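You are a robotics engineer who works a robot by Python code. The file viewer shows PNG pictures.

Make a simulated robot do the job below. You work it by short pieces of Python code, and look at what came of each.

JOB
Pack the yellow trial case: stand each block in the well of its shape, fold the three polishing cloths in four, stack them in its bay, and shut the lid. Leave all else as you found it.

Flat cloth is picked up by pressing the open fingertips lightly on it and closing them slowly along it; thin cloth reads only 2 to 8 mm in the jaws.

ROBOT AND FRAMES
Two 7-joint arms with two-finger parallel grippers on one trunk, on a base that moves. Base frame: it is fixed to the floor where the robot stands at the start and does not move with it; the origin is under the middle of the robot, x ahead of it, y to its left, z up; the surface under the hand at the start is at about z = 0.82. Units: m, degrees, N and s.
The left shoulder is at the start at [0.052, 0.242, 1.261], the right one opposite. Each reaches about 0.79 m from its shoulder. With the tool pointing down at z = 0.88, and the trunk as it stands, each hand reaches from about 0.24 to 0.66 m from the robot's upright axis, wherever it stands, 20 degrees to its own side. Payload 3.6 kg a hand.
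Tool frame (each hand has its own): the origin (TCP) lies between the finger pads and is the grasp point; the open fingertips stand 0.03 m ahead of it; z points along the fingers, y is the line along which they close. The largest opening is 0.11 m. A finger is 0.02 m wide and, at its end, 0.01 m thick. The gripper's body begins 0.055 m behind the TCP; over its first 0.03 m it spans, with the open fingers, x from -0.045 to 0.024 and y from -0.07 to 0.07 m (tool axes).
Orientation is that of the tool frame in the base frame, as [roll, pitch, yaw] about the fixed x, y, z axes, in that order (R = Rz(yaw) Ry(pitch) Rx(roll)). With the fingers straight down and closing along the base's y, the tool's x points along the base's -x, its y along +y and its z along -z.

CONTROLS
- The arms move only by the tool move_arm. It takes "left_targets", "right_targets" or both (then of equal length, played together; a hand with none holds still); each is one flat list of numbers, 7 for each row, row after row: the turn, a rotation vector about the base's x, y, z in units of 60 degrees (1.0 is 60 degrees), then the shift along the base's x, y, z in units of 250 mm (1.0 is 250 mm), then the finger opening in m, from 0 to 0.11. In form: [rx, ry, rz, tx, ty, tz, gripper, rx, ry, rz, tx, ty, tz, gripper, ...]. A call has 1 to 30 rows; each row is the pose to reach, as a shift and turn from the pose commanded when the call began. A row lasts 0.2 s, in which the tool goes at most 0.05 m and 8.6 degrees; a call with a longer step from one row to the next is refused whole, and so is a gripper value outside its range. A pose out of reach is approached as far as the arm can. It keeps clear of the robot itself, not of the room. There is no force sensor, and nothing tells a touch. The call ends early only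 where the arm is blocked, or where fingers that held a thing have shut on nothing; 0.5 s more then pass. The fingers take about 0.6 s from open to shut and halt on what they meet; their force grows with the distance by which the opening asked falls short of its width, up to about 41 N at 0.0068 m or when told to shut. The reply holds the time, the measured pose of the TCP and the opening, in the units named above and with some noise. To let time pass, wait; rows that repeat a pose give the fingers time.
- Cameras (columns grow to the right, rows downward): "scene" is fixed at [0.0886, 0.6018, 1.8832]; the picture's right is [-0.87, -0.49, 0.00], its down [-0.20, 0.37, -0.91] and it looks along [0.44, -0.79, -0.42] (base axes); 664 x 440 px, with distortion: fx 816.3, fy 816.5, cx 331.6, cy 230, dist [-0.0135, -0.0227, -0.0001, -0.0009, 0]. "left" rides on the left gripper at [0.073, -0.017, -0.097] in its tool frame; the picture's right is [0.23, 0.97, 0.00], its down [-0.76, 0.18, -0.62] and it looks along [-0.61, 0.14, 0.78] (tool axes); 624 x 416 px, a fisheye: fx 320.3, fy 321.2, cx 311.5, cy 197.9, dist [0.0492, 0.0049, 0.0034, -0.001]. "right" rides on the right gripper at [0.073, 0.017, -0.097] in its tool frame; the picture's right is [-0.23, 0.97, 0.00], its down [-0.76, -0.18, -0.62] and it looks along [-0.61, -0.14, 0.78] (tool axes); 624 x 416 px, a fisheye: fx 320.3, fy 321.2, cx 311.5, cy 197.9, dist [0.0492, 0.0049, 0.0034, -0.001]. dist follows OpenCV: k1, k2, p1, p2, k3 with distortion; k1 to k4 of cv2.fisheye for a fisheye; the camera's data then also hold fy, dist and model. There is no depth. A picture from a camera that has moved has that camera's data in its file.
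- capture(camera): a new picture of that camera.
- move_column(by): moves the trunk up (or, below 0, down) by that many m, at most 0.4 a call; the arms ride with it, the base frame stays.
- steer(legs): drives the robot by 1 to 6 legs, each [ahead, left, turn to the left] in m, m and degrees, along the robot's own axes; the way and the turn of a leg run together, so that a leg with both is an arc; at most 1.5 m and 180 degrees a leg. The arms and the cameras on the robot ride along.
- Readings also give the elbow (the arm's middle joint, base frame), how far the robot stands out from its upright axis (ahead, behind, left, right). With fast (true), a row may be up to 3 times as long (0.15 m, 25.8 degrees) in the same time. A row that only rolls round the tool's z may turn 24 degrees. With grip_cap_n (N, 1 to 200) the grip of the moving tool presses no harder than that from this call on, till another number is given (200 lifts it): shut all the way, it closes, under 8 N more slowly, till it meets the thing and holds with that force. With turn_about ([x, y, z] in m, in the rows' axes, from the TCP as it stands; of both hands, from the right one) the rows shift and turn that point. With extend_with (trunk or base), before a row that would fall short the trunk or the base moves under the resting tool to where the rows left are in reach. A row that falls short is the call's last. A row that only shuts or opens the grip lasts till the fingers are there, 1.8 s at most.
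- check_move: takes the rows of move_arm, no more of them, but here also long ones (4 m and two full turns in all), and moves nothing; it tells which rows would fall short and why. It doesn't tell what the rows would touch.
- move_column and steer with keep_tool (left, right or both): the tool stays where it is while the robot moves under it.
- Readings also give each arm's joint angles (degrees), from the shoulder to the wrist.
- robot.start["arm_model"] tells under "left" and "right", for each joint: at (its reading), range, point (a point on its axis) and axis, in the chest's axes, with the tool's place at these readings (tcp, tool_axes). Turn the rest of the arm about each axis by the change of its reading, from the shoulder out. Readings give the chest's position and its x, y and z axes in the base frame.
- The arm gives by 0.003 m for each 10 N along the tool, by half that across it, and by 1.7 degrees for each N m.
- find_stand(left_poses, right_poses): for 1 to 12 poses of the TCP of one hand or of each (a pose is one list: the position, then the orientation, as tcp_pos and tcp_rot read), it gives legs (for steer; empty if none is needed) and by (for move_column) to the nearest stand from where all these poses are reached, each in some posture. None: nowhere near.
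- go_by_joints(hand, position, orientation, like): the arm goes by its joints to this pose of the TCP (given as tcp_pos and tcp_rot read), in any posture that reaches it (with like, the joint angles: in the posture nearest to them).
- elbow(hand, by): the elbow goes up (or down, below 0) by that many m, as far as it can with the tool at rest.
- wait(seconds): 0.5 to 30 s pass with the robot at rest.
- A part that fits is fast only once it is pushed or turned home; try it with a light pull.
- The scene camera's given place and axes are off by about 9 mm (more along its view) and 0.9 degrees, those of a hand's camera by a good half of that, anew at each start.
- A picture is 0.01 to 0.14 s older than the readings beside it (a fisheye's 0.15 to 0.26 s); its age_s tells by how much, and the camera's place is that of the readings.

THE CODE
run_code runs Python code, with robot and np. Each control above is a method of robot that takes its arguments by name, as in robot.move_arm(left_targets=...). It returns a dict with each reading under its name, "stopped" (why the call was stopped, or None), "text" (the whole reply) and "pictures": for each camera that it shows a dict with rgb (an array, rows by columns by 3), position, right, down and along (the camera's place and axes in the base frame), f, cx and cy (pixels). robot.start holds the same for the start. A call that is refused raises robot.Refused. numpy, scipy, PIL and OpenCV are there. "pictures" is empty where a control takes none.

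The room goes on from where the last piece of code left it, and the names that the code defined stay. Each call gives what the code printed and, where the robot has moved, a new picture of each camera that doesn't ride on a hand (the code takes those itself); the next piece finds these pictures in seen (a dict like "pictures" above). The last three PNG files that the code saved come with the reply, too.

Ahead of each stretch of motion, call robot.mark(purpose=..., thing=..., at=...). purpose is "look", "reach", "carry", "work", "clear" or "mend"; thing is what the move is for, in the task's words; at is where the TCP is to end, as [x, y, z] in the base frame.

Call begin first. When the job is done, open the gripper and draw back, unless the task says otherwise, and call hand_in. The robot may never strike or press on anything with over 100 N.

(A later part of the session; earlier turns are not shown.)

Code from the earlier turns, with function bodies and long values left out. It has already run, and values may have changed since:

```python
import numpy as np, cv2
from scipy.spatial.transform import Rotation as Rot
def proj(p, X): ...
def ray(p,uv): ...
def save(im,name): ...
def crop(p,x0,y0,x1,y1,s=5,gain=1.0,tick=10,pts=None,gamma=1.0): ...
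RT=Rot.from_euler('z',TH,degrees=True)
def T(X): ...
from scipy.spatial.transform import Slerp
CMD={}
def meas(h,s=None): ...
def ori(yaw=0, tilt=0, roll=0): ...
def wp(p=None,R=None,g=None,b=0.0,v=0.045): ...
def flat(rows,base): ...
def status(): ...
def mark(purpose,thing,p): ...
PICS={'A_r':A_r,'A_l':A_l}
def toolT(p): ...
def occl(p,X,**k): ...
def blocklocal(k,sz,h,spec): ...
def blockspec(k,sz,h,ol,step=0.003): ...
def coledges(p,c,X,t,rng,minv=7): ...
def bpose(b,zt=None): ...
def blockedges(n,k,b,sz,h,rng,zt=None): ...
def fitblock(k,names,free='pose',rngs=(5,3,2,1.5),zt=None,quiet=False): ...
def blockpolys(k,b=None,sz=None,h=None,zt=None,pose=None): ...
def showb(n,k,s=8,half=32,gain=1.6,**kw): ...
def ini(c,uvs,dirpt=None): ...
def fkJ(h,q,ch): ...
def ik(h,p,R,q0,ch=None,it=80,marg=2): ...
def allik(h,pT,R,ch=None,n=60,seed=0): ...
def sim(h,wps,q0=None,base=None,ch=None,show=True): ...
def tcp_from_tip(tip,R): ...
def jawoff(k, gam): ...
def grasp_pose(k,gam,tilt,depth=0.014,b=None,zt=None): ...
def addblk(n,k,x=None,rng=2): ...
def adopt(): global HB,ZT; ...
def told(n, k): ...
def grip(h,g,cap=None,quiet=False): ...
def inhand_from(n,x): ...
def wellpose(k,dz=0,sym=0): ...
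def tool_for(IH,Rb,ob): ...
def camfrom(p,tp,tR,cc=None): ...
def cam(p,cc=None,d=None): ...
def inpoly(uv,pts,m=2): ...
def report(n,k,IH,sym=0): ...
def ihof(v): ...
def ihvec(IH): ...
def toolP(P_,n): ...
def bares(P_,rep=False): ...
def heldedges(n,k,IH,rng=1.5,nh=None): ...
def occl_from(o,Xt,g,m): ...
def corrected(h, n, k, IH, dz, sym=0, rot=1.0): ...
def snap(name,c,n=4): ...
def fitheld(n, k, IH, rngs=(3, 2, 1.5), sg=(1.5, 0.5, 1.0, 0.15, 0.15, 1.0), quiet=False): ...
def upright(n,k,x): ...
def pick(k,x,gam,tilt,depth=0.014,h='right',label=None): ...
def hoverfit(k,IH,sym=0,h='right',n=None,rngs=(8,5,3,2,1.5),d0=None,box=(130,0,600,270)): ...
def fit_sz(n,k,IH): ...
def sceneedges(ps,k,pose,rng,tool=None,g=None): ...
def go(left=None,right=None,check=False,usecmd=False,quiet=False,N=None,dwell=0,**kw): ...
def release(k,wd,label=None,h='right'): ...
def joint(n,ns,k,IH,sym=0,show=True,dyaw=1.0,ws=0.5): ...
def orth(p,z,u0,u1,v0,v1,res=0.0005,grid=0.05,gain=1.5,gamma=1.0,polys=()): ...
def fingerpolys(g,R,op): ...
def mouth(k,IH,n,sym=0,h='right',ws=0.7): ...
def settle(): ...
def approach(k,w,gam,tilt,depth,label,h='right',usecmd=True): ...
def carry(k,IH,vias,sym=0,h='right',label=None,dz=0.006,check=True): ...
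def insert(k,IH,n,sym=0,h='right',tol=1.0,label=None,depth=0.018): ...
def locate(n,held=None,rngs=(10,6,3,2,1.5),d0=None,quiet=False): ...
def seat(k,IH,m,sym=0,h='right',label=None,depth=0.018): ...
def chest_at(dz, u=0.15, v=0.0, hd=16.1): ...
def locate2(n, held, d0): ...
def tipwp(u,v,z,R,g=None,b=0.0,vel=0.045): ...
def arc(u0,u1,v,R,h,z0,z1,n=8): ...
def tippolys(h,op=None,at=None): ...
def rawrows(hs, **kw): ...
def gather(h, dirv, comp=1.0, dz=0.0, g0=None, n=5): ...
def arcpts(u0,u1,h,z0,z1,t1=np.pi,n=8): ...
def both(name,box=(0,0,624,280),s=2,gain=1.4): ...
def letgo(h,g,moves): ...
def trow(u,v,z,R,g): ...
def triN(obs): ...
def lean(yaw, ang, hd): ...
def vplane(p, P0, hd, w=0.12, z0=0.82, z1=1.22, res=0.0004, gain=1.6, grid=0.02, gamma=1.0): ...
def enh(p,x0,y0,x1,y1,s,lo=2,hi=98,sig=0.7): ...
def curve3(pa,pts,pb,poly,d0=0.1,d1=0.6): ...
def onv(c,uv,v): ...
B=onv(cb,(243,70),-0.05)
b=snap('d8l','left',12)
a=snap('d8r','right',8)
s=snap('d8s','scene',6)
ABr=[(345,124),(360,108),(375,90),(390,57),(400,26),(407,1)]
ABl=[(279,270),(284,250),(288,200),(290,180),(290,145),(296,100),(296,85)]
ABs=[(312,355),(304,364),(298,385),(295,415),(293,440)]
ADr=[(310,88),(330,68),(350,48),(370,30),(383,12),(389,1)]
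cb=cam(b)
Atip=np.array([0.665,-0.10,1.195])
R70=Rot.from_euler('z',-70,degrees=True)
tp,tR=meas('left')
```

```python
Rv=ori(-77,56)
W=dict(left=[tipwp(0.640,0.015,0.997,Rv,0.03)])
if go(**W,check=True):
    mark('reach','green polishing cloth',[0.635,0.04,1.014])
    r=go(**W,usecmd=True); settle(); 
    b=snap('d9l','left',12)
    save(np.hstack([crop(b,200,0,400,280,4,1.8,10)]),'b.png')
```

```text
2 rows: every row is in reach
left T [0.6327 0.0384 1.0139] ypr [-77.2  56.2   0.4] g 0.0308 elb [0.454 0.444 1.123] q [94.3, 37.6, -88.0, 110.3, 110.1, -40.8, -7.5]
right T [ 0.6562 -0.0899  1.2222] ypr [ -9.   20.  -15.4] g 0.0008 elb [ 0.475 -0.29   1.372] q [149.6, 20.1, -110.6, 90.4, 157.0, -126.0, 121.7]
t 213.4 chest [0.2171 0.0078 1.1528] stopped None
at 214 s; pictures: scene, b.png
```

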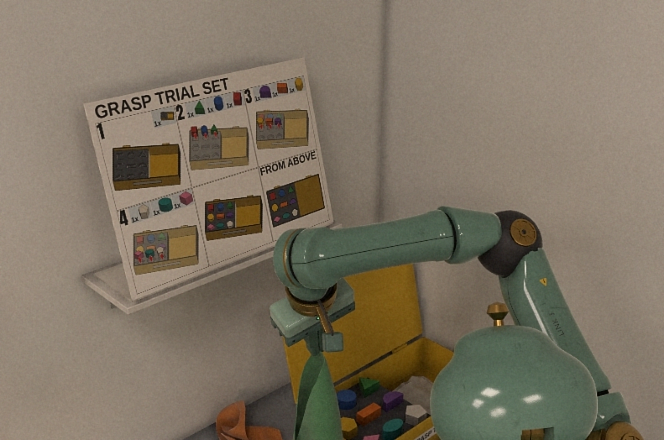

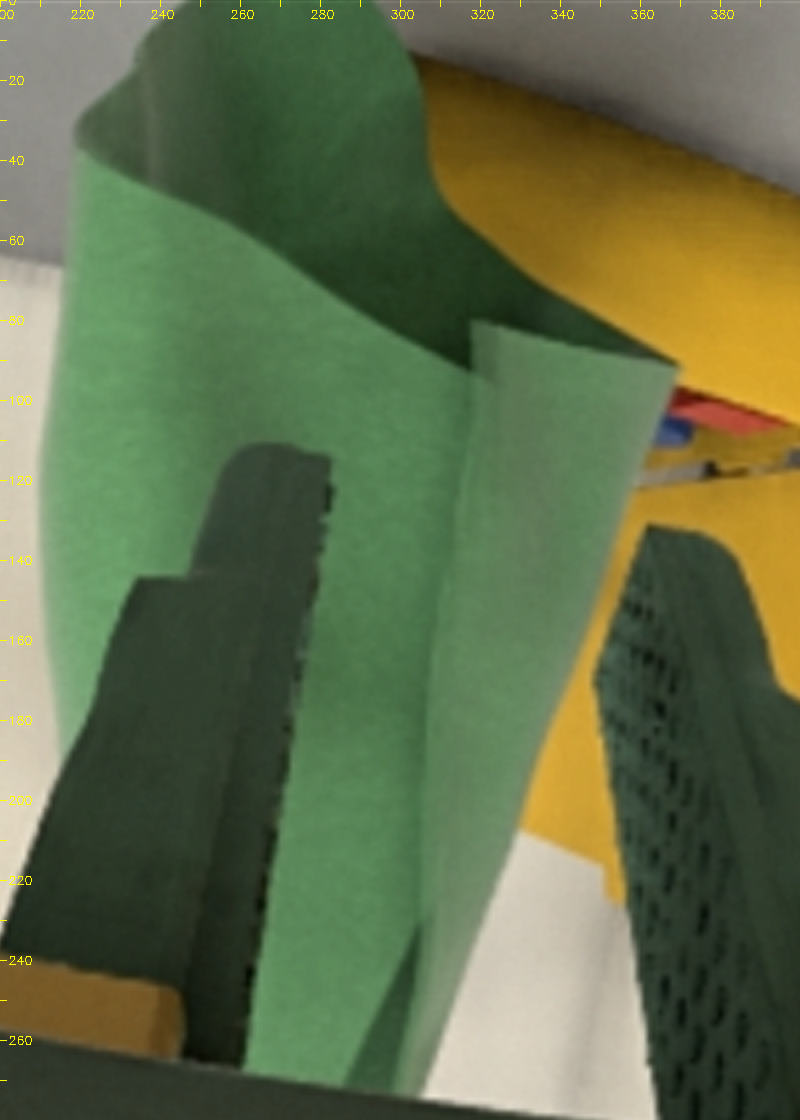

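```python
print(triN([('d8l',(295.5,85)),('d9l',(317.5,80))]))
print(triN([('d8l',(221,52)),('d9l',(218,35))]),triN([('d8l',(345,86)),('d9l',(370,91))]))
def curve3b(na,pts,nb,poly,d0=0.08,d1=0.5):
    ca,cb=cam(PICS[na]),cam(PICS[nb]); poly=np.array(poly,float)
    t=np.linspace(0,len(poly)-1,400); D=np.c_[np.interp(t,np.arange(len(poly)),poly[:,0]),np.interp(t,np.arange(len(poly)),poly[:,1])]
    out=[]
    for uv in pts:
        ds=np.linspace(d0,d1,800); P=ca['position']+ds[:,None]*ray(ca,uv); q=np.array(proj(cb,P)).reshape(-1,2)
        e=np.linalg.norm(q[:,None]-D[None],axis=2).min(1); i=e.argmin(); out.append(np.r_[P[i],e[i]])
    return np.round(out,4)
print(curve3b('d9l',[(240,48),(260,59),(280,73),(300,84.5),(317,93)],'d8l',[(222,54),(235,61),(250,64.5),(265,71.5),(280,78.5),(293,85.5),(300,88)]))
print(curve3b('d9l',[(318,80),(330,83.5),(345,87),(360,89.5)],'d8l',[(295.5,85),(310,85.3),(326,86.5),(345,86)]))
save(crop(b,290,60,380,160,10,1.8,10),'b.png')
```

```text
(array([ 0.6518, -0.0428,  0.954 ]), [(0.3, 0.3), (-0.4, -0.4)])
(array([ 0.5884, -0.0555,  0.9377]), [(0.8, 0.3), (-1.0, -0.5)]) (array([ 0.6998, -0.0658,  0.9432]), [(0.3, 0.5), (-0.4, -0.6)])
[[ 0.6039 -0.055   0.943   0.089 ]
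 [ 0.6184 -0.0645  0.9438  0.0314]
 [ 0.6349 -0.074   0.9468  0.0607]
 [ 0.6504 -0.0744  0.9511  0.0459]
 [ 0.6623 -0.0702  0.9549  2.8341]]
[[ 0.6532 -0.0452  0.9534  0.0128]
 [ 0.6644 -0.0539  0.9507  0.0446]
 [ 0.6772 -0.0587  0.9486  0.0676]
 [ 0.692  -0.0658  0.9448  0.0399]]
at 214 s; pictures: b.png
```

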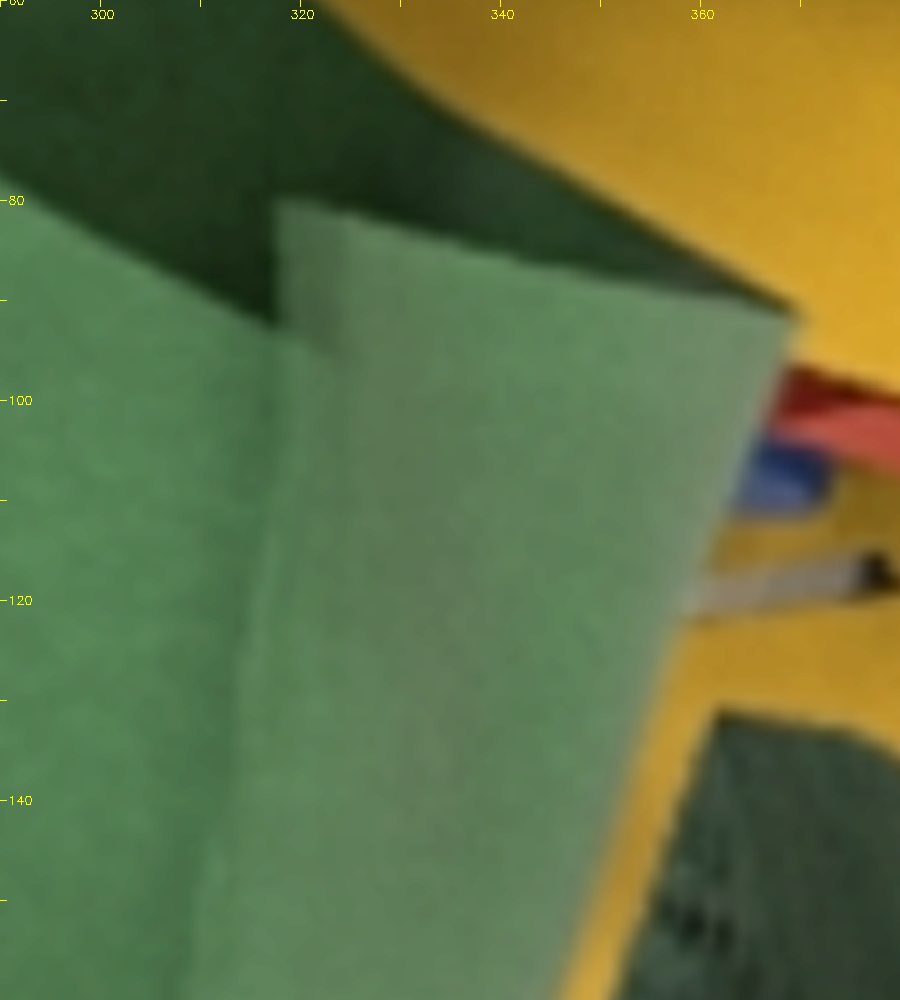

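```python
Rv=ori(-63,60); d=T(Rv.apply([0,0,1])); p=np.array([0.6675,-0.058,0.968])
W=dict(left=[tipwp(*(p-0.04*d),Rv,0.034,0.015),tipwp(*p,Rv,0.034,0,0.025)])
sim('left',W['left'])
if go(**W,check=True):
    mark('reach','green polishing cloth',tcp_from_tip(p,Rv))
    r=go(**W,usecmd=True); settle(); 
    b=snap('d10l','left',6)
    save(np.hstack([crop(b,200,0,440,280,4,1.8,10)]),'b.png')
```

```text
sim err 0.0 q [ 90.  25. -92. 108.  64. -35.  38.] elbow [0.488 0.385 1.097] min v 0.385
5 rows: every row is in reach
left T [ 0.654  -0.0362  0.9833] ypr [-63.1  60.   -0. ] g 0.0338 elb [0.487 0.384 1.091] q [88.9, 24.8, -90.0, 108.0, 64.3, -36.7, 37.1]
right T [ 0.6562 -0.0903  1.2223] ypr [ -9.   20.  -15.3] g 0.0008 elb [ 0.474 -0.29   1.372] q [149.6, 20.1, -110.6, 90.4, 156.9, -126.0, 121.7]
t 215.7 chest [0.2171 0.0075 1.1528] stopped None
at 216 s; pictures: scene, b.png
```

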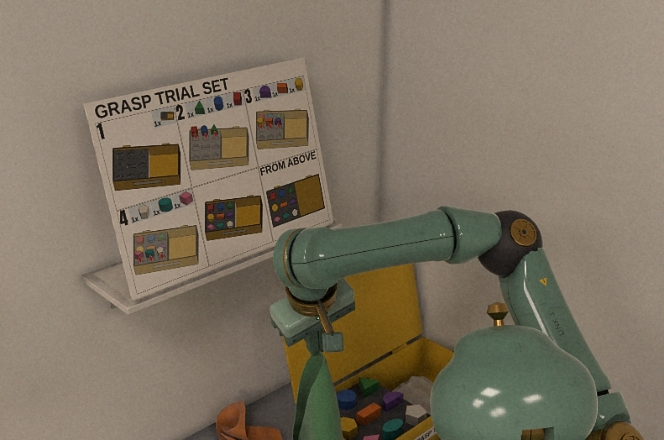

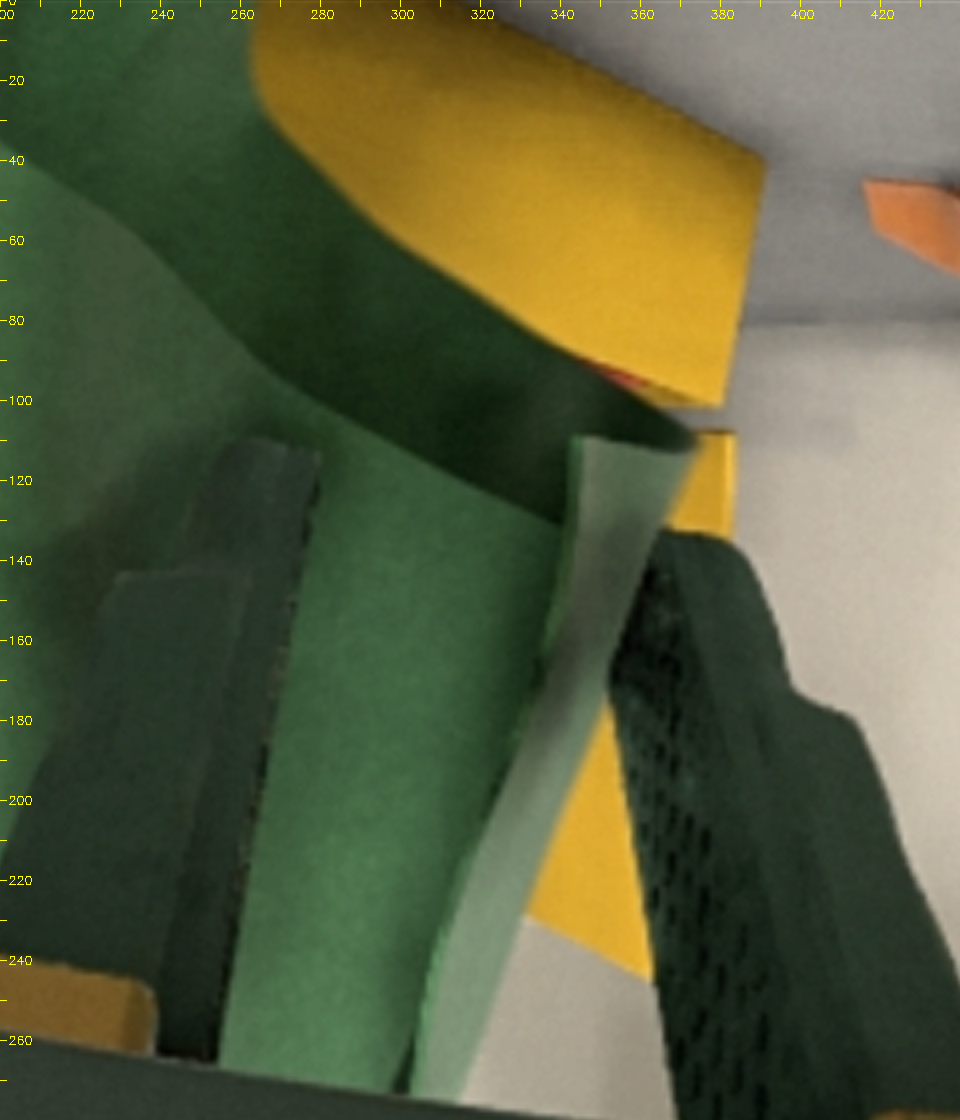

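```python
cb=cam(b); tp,tR=meas('left'); tpT=T(tp); tRT=RT.inv()*tR
print(proj(cb,np.array([[0.6518,-0.0428,0.954],[0.6998,-0.0658,0.9432],[0.6504,-0.0744,0.9511]])), cb['position'])
for d_ in np.arange(0.11,0.17,0.01):
    X=cb['position']+d_*ray(cb,(343,109)); print(round(d_,3),np.round(X,4),'tool',np.round(tRT.inv().apply(X-tpT),4),round(np.linalg.norm(X-Atip),4))
print('B before, tool',np.round(tRT.inv().apply(np.array([0.6518,-0.0428,0.954])-tpT),4),np.linalg.norm(np.array([0.6518,-0.0428,0.954])-Atip))
a=snap('d10r','right',4); s=snap('d10s','scene',4)
save(np.hstack([crop(a,280,0,460,140,4,1.6,10),crop(PICS['d8r'],280,0,460,140,4,1.6,10)]),'o.png')
```

```text
[[318.6206  98.614 ]
 [376.5563 104.1142]
 [275.9859  93.8792]] [0.5927 0.0503 0.9721]
0.11 [ 0.6582 -0.0366  0.9561] tool [0.0224 0.0036 0.0156] 0.2473
0.12 [ 0.6641 -0.0445  0.9546] tool [0.0188 0.0053 0.0247] 0.2467
0.13 [ 0.6701 -0.0524  0.9532] tool [0.0152 0.0071 0.0339] 0.2465
0.14 [ 0.6761 -0.0603  0.9517] tool [0.0116 0.0088 0.043 ] 0.2467
0.15 [ 0.682  -0.0682  0.9503] tool [0.008  0.0105 0.0522] 0.2474
0.16 [ 0.688  -0.0761  0.9488] tool [0.0044 0.0123 0.0614] 0.2484
0.17 [ 0.6939 -0.084   0.9474] tool [0.0008 0.014  0.0705] 0.2498
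B before, tool [ 0.0229 -0.0049  0.0189] 0.24804652789345802
at 217 s; pictures: o.png
```

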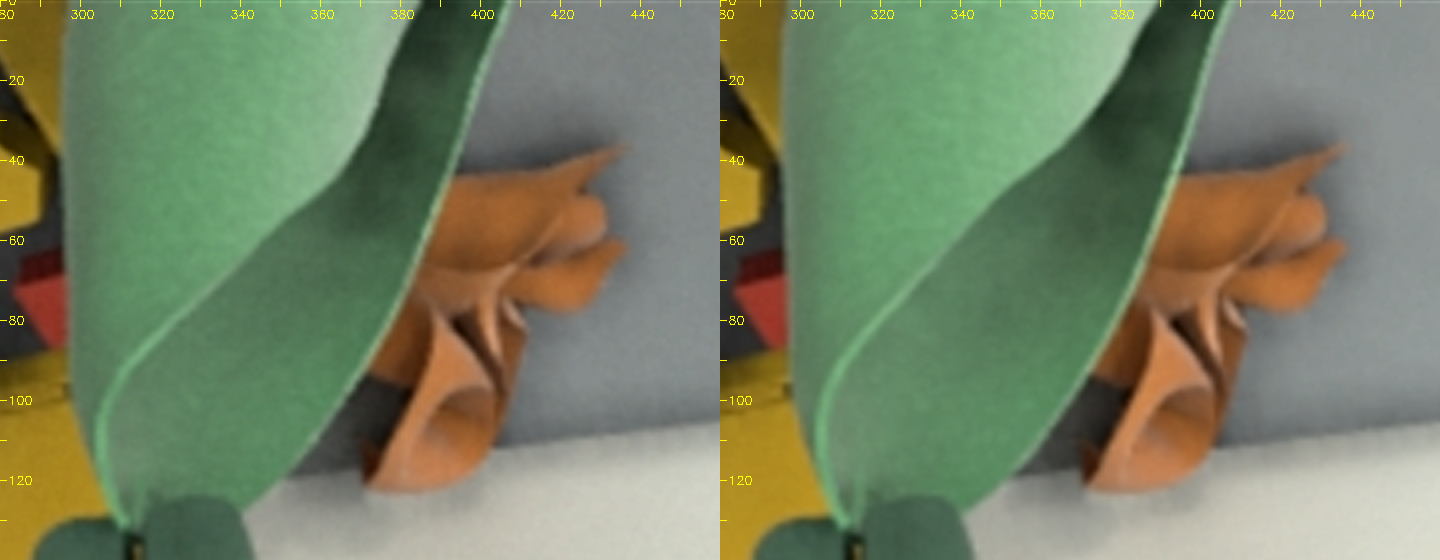

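```python
mark('work','green polishing cloth',T(CMD['left'][0]))
p0=T(CMD['left'][0]); R=CMD['left'][1]; y=T(R.apply([0,1,0]))
r=rawrows({'left':[(p0+0.002*y,R,0.022),(p0+0.004*y,R,0.012),(p0+0.005*y,R,0.0),(p0+0.005*y,R,0.0),(p0+0.005*y,R,0.0)]},grip_cap_n=20)
status()
b=snap('d11l','left',6)
save(np.hstack([crop(b,200,0,440,280,4,1.8,10)]),'b.png')
```

```text
left T [ 0.6593 -0.0335  0.9836] ypr [-62.7  59.9  -0.4] g 0.0019 elb [0.487 0.385 1.094] q [89.6, 25.0, -90.4, 106.9, 66.0, -35.6, 35.3]
right T [ 0.6563 -0.0904  1.2222] ypr [ -9.   20.  -15.3] g 0.0008 elb [ 0.474 -0.29   1.372] q [149.6, 20.1, -110.6, 90.4, 156.9, -126.0, 121.7]
t 218.2 chest [0.2172 0.0074 1.1528] stopped None
at 218 s; pictures: scene, b.png
```

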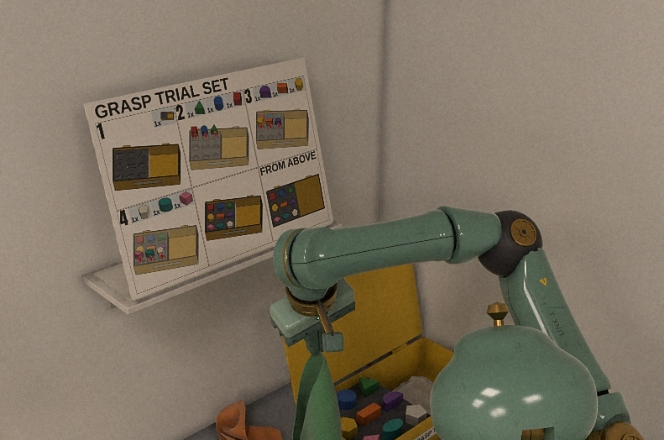

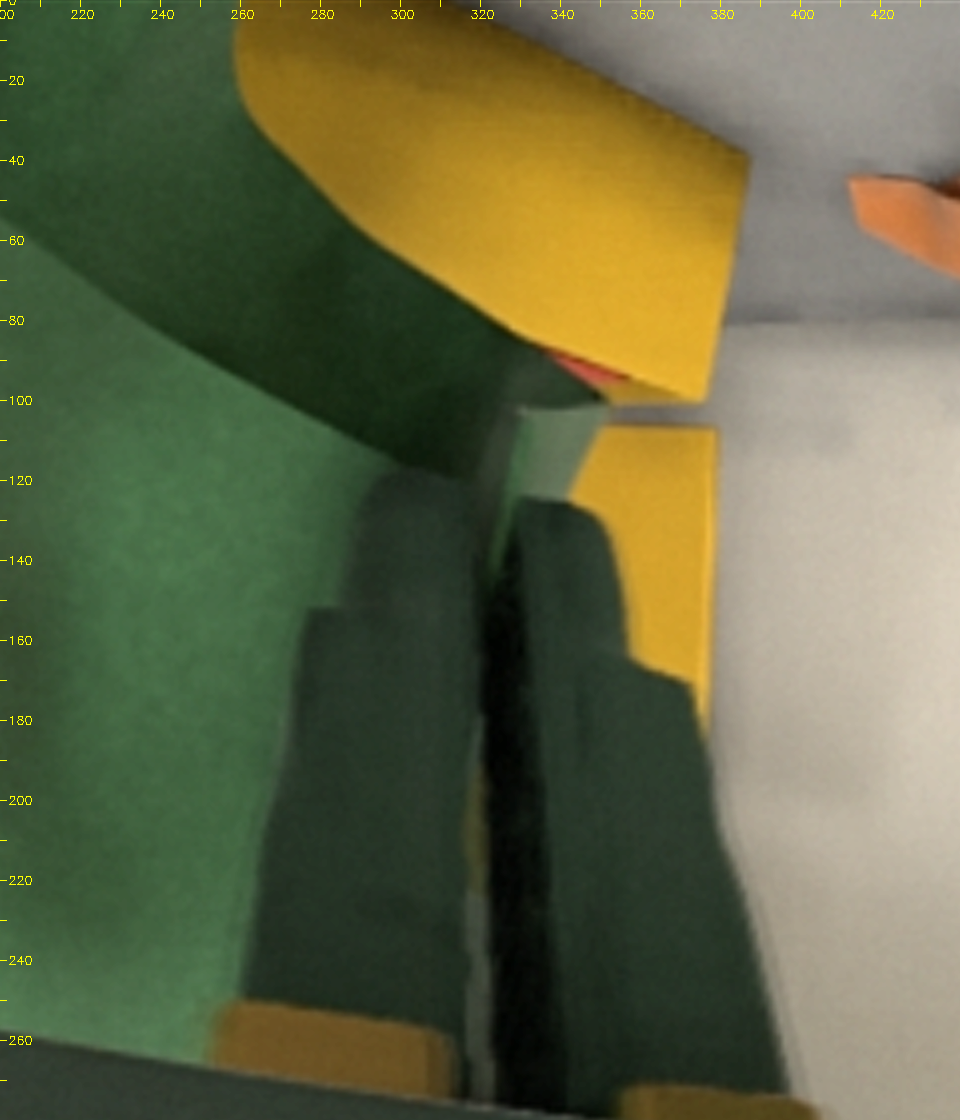

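```python
def tipof(h): 
    p,R=CMD[h]; return T(p+R.apply([0,0,0.03]))
def spreadrows(A1,B1,RA1,RB1,N=16,hA='right',hB='left',shrink=0.004,RAm=None,RBm=None):
    A0,B0=tipof(hA),tipof(hB); A1,B1=np.array(A1),np.array(B1)
    m0,m1=(A0+B0)/2,(A1+B1)/2; d0,d1=B0-A0,B1-A1; L0,L1=np.linalg.norm(d0),np.linalg.norm(d1)
    ax=np.cross(d0,d1); ang=np.arctan2(np.linalg.norm(ax),d0@d1); ax/=np.linalg.norm(ax)
    sa=Slerp([0,1],Rot.concatenate([CMD[hA][1],RA1])) if RAm is None else Slerp([0,.5,1],Rot.concatenate([CMD[hA][1],RAm,RA1]))
    sb=Slerp([0,1],Rot.concatenate([CMD[hB][1],RB1])) if RBm is None else Slerp([0,.5,1],Rot.concatenate([CMD[hB][1],RBm,RB1]))
    w=np.minimum(1,np.minimum(np.arange(1,N+1),np.arange(N,0,-1))/2.5); ss=np.cumsum(w)/w.sum(); out={hA:[],hB:[]}
    for s_ in np.clip(ss,0,1):
        L=L0+(L1-L0)*min(1,s_*2.5)-shrink*np.sin(np.pi*s_); d=Rot.from_rotvec(ax*ang*s_).apply(d0/L0)*L; m=m0+(m1-m0)*s_
        out[hA].append(trow(*(m-d/2),sa(s_),0.0)); out[hB].append(trow(*(m+d/2),sb(s_),0.0))
    return out
def chk(hs):
    rows={h:[(RT.apply(p),R,g) for p,R,g in v] for h,v in hs.items()}
    r=robot.check_move(**{h+'_targets':flat(rows[h],CMD[h]) for h in rows}); print(r['text'])
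    for h,v in rows.items():
        P=np.array([CMD[h][0]]+[x[0] for x in v]); Rs=Rot.concatenate([CMD[h][1]]+[x[1] for x in v])
        print(h,'max step',np.linalg.norm(np.diff(P,axis=0),axis=1).max().round(3),np.degrees((Rs[1:]*Rs[:-1].inv()).magnitude()).max().round(1))
    return 'every row is in reach' in r['text'] and 'short' not in r['text']
hs=spreadrows([0.72,-0.126,1.115],[0.72,0.086,1.115],ori(90,0,-15),ori(-90,-8,15),N=16)
ok=chk(hs)
```

```text
every row is in reach
right max step 0.009 7.0
left max step 0.016 5.0
at 219 s; pictures: scene
```

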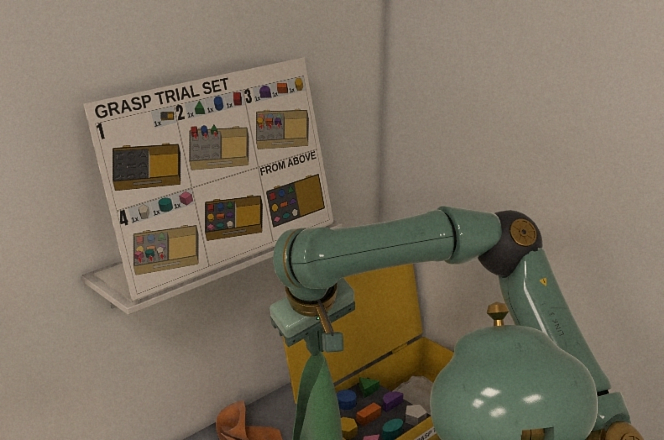

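```python
mark('work','green polishing cloth',hs['left'][-1][0])
r=rawrows(hs); status(); settle()
a,b=both('d12',box=(0,0,624,300),s=2)
```

```text
left T [0.7106 0.081  1.1438] ypr [-90.   -7.8  14.9] g 0.0019 elb [0.48  0.281 1.307] q [131.7, 5.6, -104.3, 71.3, 140.6, -107.6, -0.8]
right T [ 0.7122 -0.1258  1.1439] ypr [ 90.1  -0.  -15.1] g 0.0008 elb [ 0.542 -0.359  1.207] q [110.5, 35.2, -71.2, 94.4, 138.3, -137.4, 25.6]
t 222.2 chest [0.2165 0.0071 1.1533] stopped None
at 223 s; pictures: scene, b.png
```

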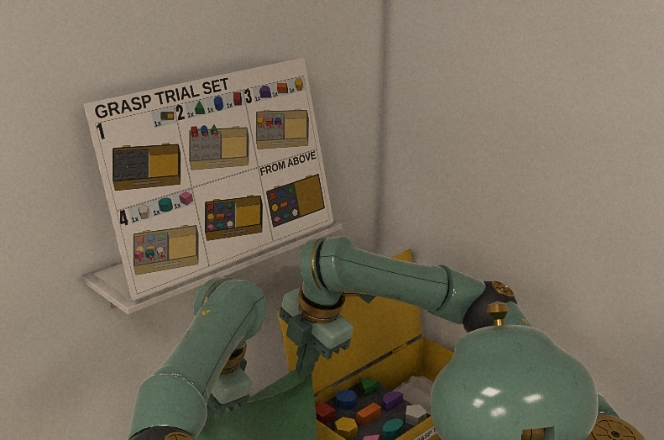

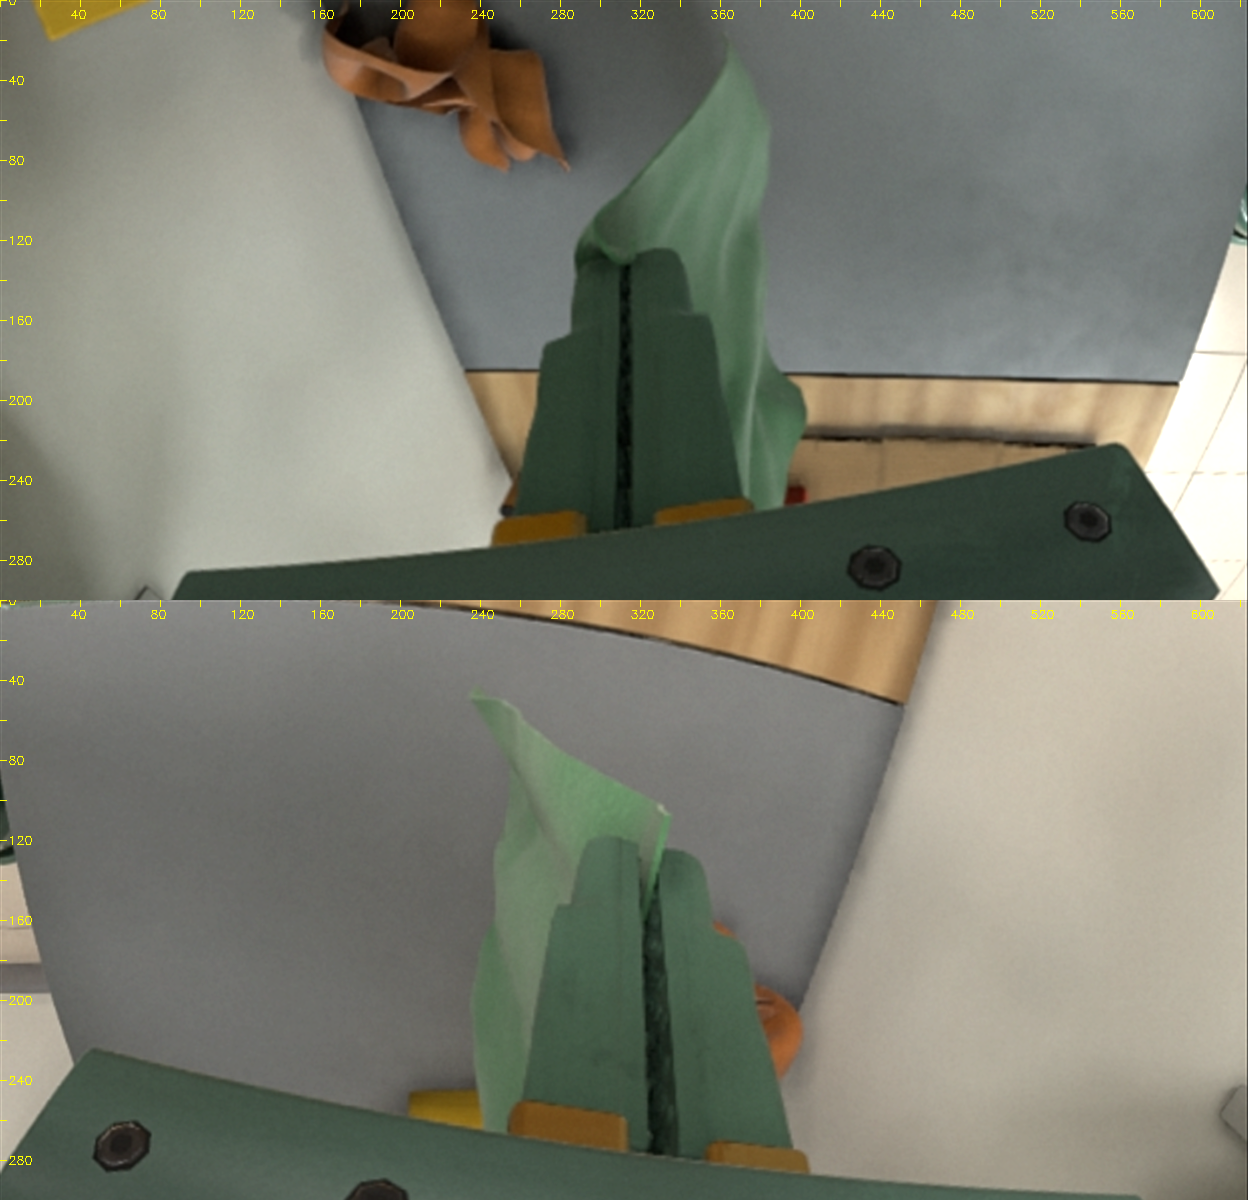

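```python
vr,vl=-0.127,0.087
def two(pts,b=0.04,vel=0.035,tl=-8):
    R_=[];L_=[]
    for i,(u,z,ro) in enumerate(pts):
        bb=b if i<len(pts)-1 else 0
        R_.append(tipwp(u,vr,z,ori(90,0,-ro),0.0,bb,vel)); L_.append(tipwp(u,vl,z,ori(-90,tl,ro),0.0,bb,vel))
    return dict(right=R_,left=L_)
W=two([(0.715,1.075,15),(0.665,1.035,14),(0.575,0.96,8),(0.51,0.90,0)],b=0.025,vel=0.025)
sim('right',W['right']); sim('left',W['left'])
if go(**W,check=True):
    mark('work','green polishing cloth',[0.51,vr,0.93])
    r=go(**W,usecmd=True); settle()
    a,b=both('d13',box=(0,0,624,300),s=2)
    save(np.hstack([orth(a,0.822,0.45,0.80,-0.2,0.16,0.0005),orth(b,0.822,0.45,0.80,-0.2,0.16,0.0005)]),'o.png')
```

```text
sim err 0.0 q [  84.   47.  -79.  138.  122. -120.   46.] elbow [ 0.507 -0.415  1.088] min v -0.415
sim err 0.0 q [ 120.   11. -115.  118.  124.  -85.   29.] elbow [0.502 0.317 1.243] min v 0.287
14 rows: every row is in reach
left T [0.5084 0.0815 0.9301] ypr [-90.1  -7.9   0.1] g 0.0019 elb [0.501 0.315 1.247] q [120.8, 11.0, -115.2, 118.7, 123.7, -83.5, 28.6]
right T [ 0.5096 -0.1263  0.9307] ypr [89.9 -0.1 -0.2] g 0.0008 elb [ 0.509 -0.414  1.094] q [85.2, 47.0, -80.8, 138.1, 121.8, -118.9, 46.3]
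t 227.6 chest [0.2167 0.0073 1.1532] stopped None
at 228 s; pictures: scene, b.png, o.png
```

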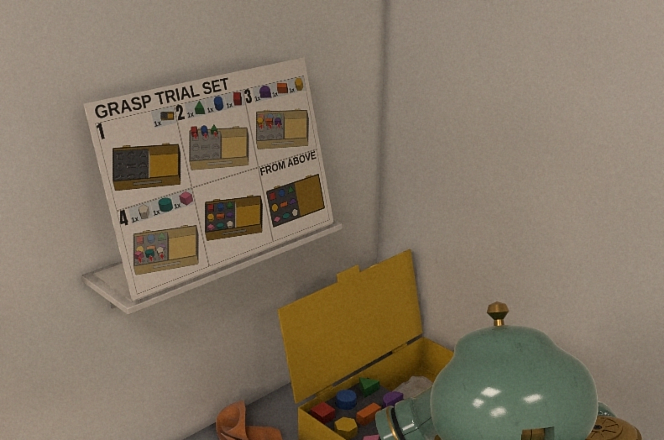

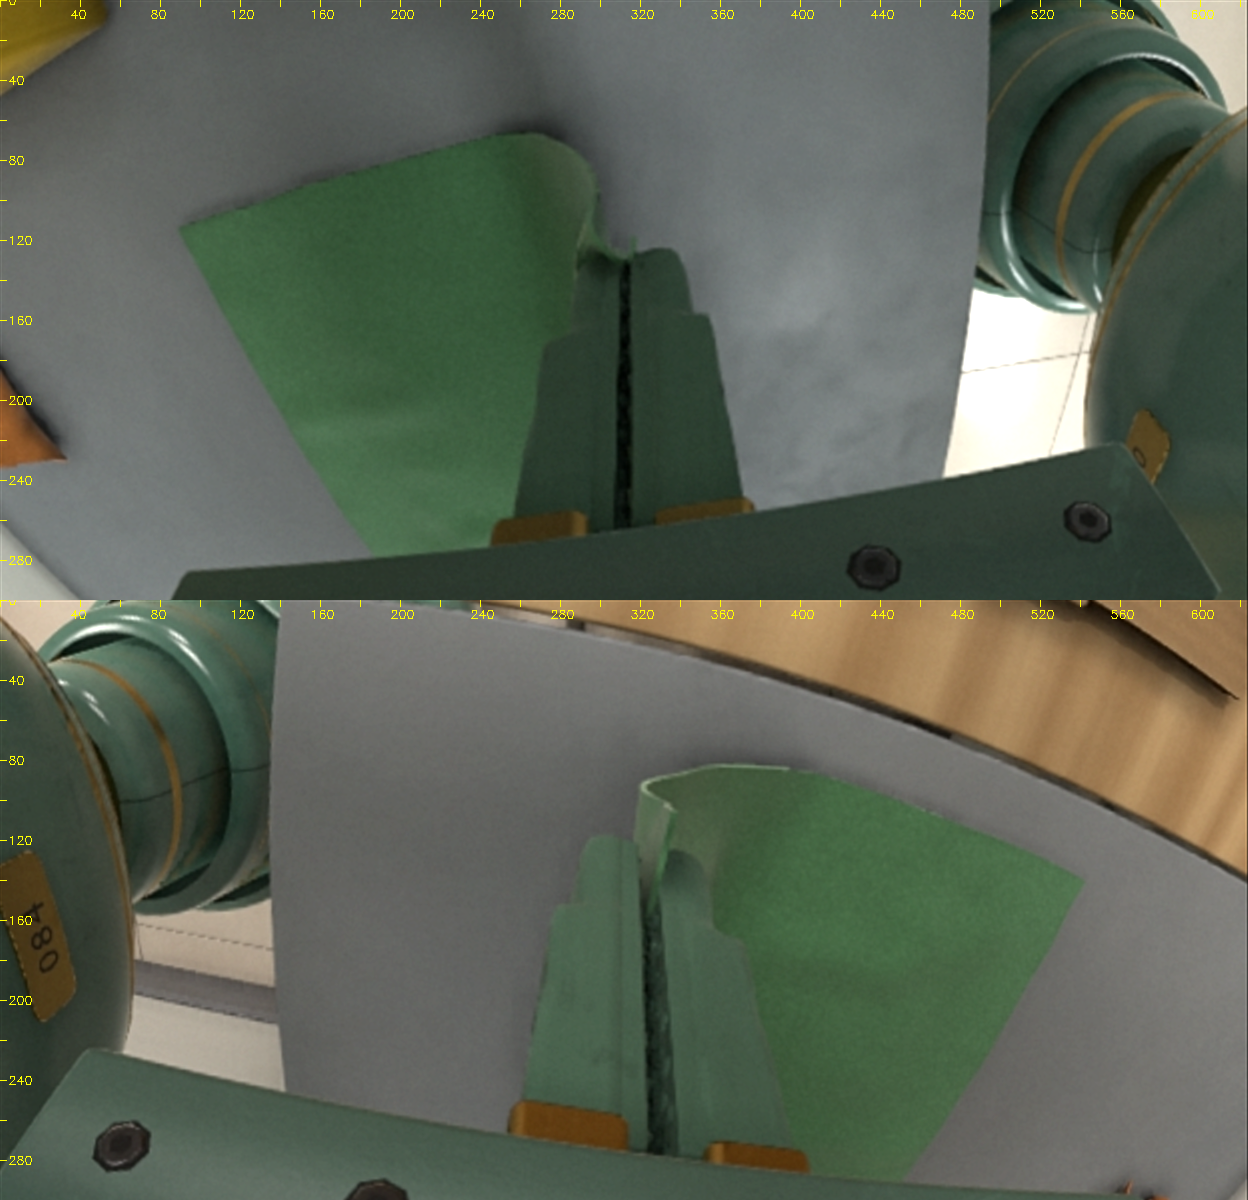

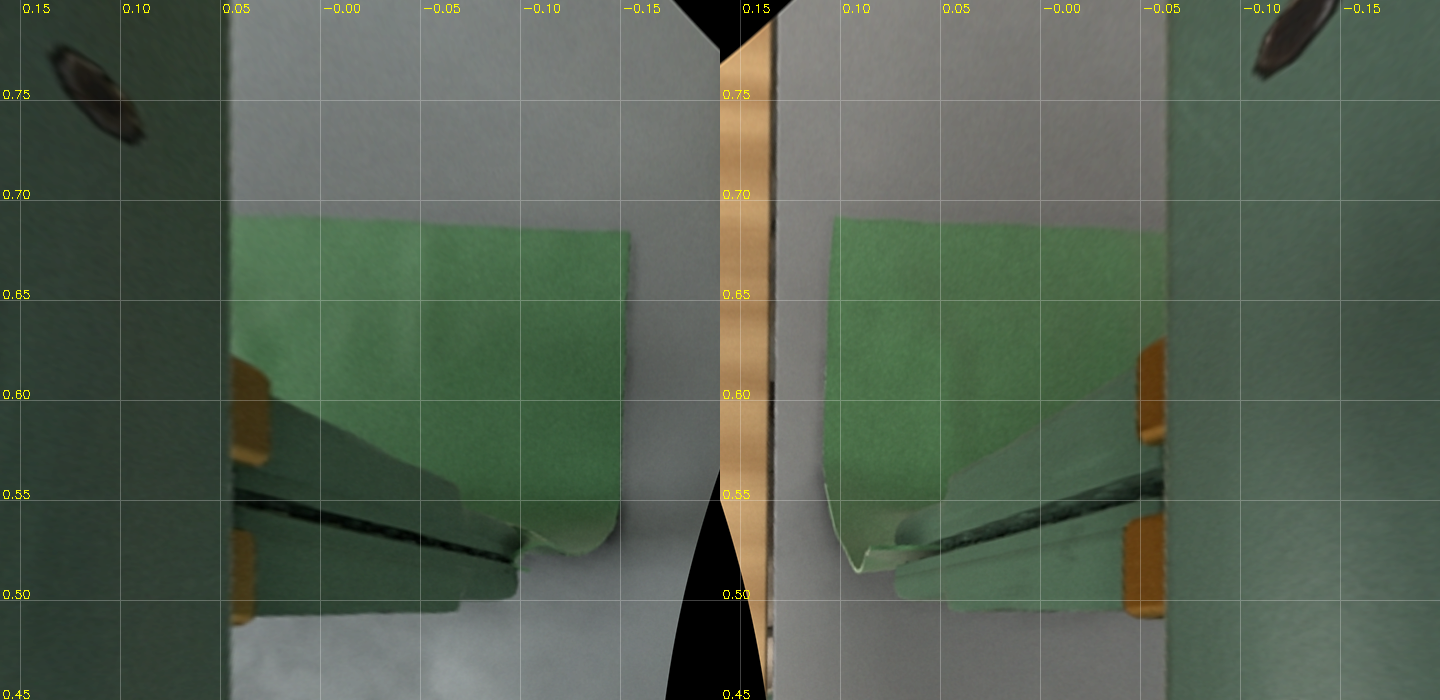

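```python
def foldpath(pr,pl,u0,tl=-8):
    R_=[];L_=[]
    for k,(f,z,ro,b) in enumerate([(0.33,0.915,0,0.03),(0.72,0.895,-5,0.025),(0.95,0.855,-10,0.012),(1.0,0.830,-10,0)]):
        vel=0.03 if k<3 else 0.018
        R_.append(tipwp(u0+(pr[0]-u0)*f,vr+(pr[1]-vr)*f,z,ori(88,0,-ro),0.0,b,vel)); L_.append(tipwp(u0+(pl[0]-u0)*f,vl+(pl[1]-vl)*f,z,ori(-92,tl,ro),0.0,b,vel))
    return dict(right=R_,left=L_)
W=foldpath((0.665,-0.1335),(0.673,0.0805),0.51)
if go(**W,check=True):
    mark('work','green polishing cloth',[0.67,-0.1335,0.86])
    r=go(**W,usecmd=True); settle()
    a,b=both('d14',box=(100,0,560,300),s=2.2)
    save(np.hstack([orth(a,0.825,0.50,0.76,-0.2,0.06,0.0004,0.02),orth(b,0.825,0.50,0.76,-0.1,0.16,0.0004,0.02)]),'o.png')
```

```text
9 rows: every row is in reach
left T [0.6773 0.0757 0.8594] ypr [-91.9  -7.8 -10.1] g 0.0019 elb [0.523 0.25  1.139] q [100.3, -1.1, -113.4, 60.3, 135.5, -98.8, -8.6]
right T [ 0.6702 -0.1337  0.8596] ypr [88.1 -0.1 10. ] g 0.0008 elb [ 0.525 -0.363  1.045] q [75.4, 35.7, -72.5, 90.8, 119.9, -120.5, 11.4]
t 230.4 chest [0.2166 0.0072 1.1537] stopped None
at 231 s; pictures: scene, b.png, o.png
```

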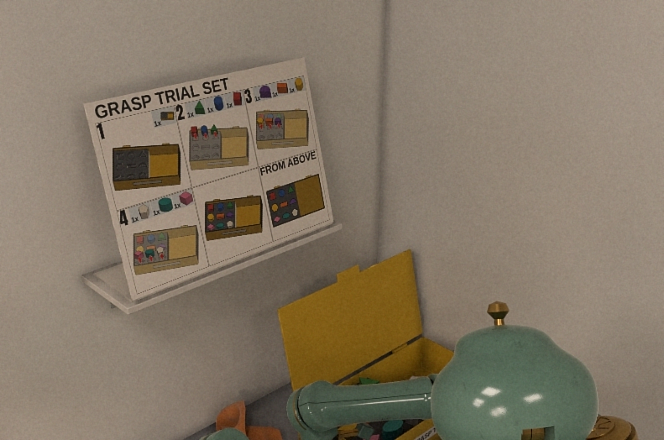

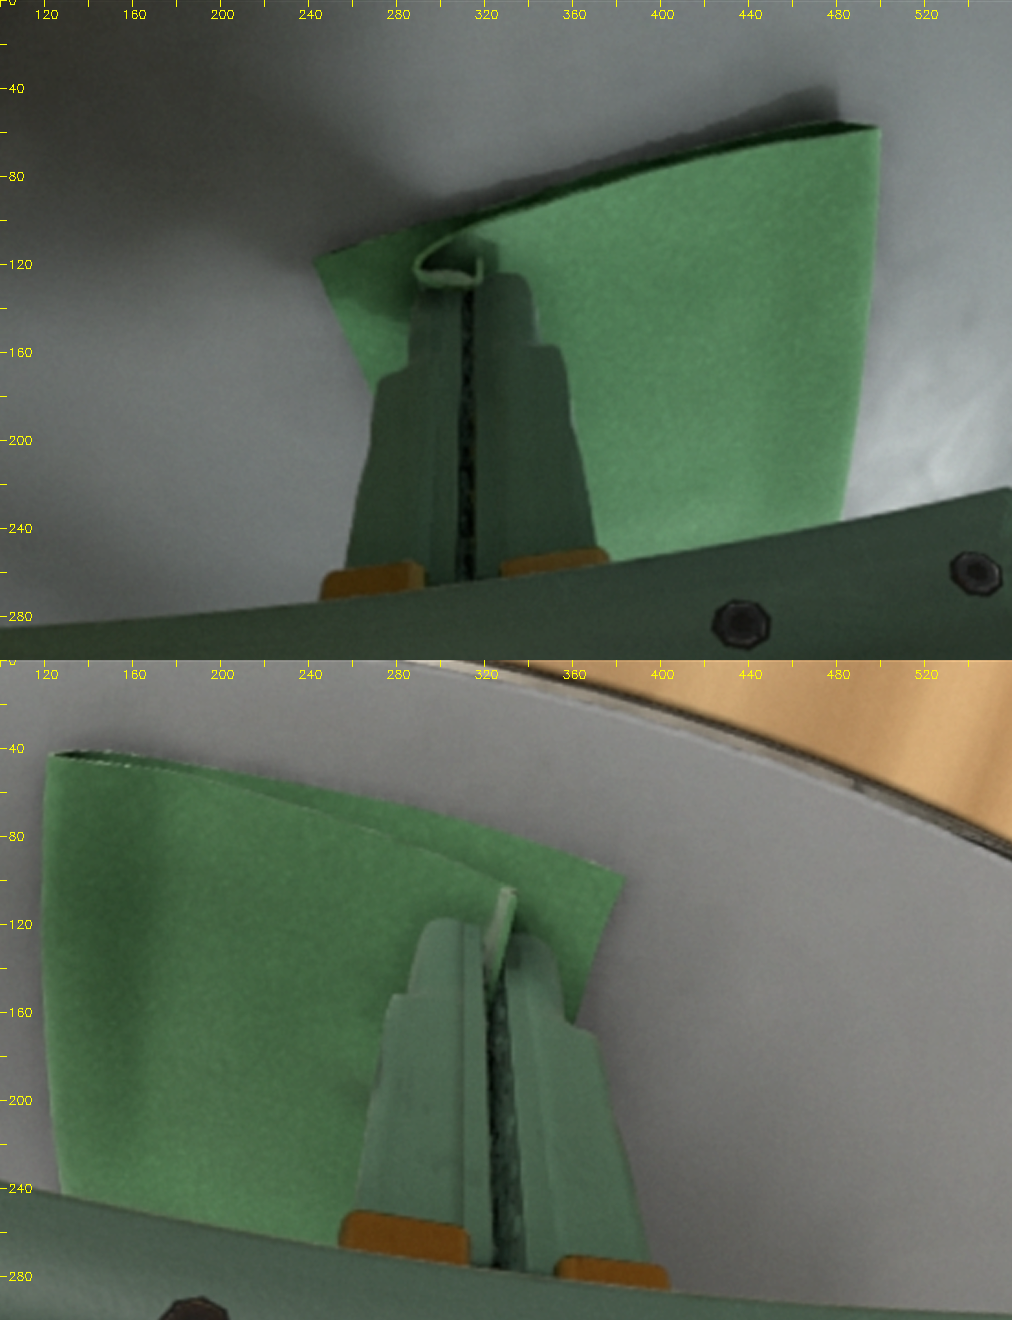

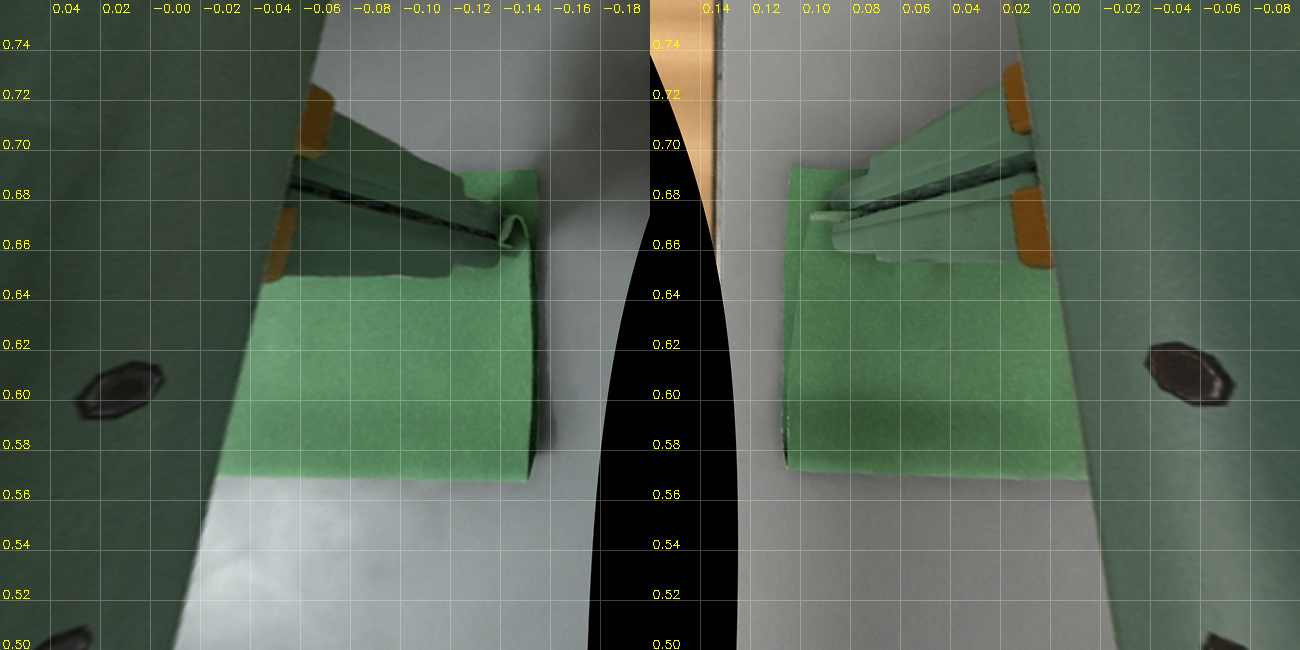

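```python
mark('clear','green polishing cloth',[0.70,-0.1335,0.89])
def rel(h):
    p0=T(CMD[h][0]); R=CMD[h][1]
    return [(p0+[0.004,0,0.003],R,0.022),(p0+[0.010,0,0.003],R,0.024),(p0+[0.024,0,0.003],R,0.024),(p0+[0.038,0,0.006],R,0.024),(p0+[0.046,0,0.022],R,0.024)]
r=rawrows({'right':rel('right'),'left':rel('left')})
mark('reach','green polishing cloth',[0.632,-0.138,0.92])
r=go(right=[tipwp(0.69,-0.135,0.895,ori(65,0,5),0.03,0.02),tipwp(0.632,-0.138,0.885,ori(-1,0,3),0.042)],
     left=[tipwp(0.70,0.09,0.92,ori(-90,0,0),0.04,0.04),wp([0.58,0.24,1.05],ori(-85),0.05)],usecmd=True)
settle()
a,b=both('d15',box=(0,0,624,300),s=2)
save(np.hstack([orth(a,0.825,0.50,0.76,-0.2,0.06,0.0004,0.02,polys=tippolys('right')),orth(b,0.825,0.50,0.76,-0.1,0.16,0.0004,0.02)]),'o.png')
```

```text
left T [0.5791 0.2395 1.0498] ypr [-85.4   0.1   0.3] g 0.049 elb [0.401 0.468 1.269] q [132.0, 43.8, -112.2, 113.5, 140.9, -98.4, 2.5]
right T [ 0.6319 -0.14    0.9149] ypr [-0.9 -0.1  2.9] g 0.0418 elb [ 0.513 -0.413  1.111] q [90.1, 46.9, -85.8, 112.7, 116.4, -105.2, 105.6]
t 235.5 chest [0.2165 0.0073 1.1536] stopped None
at 236 s; pictures: scene, b.png, o.png
```

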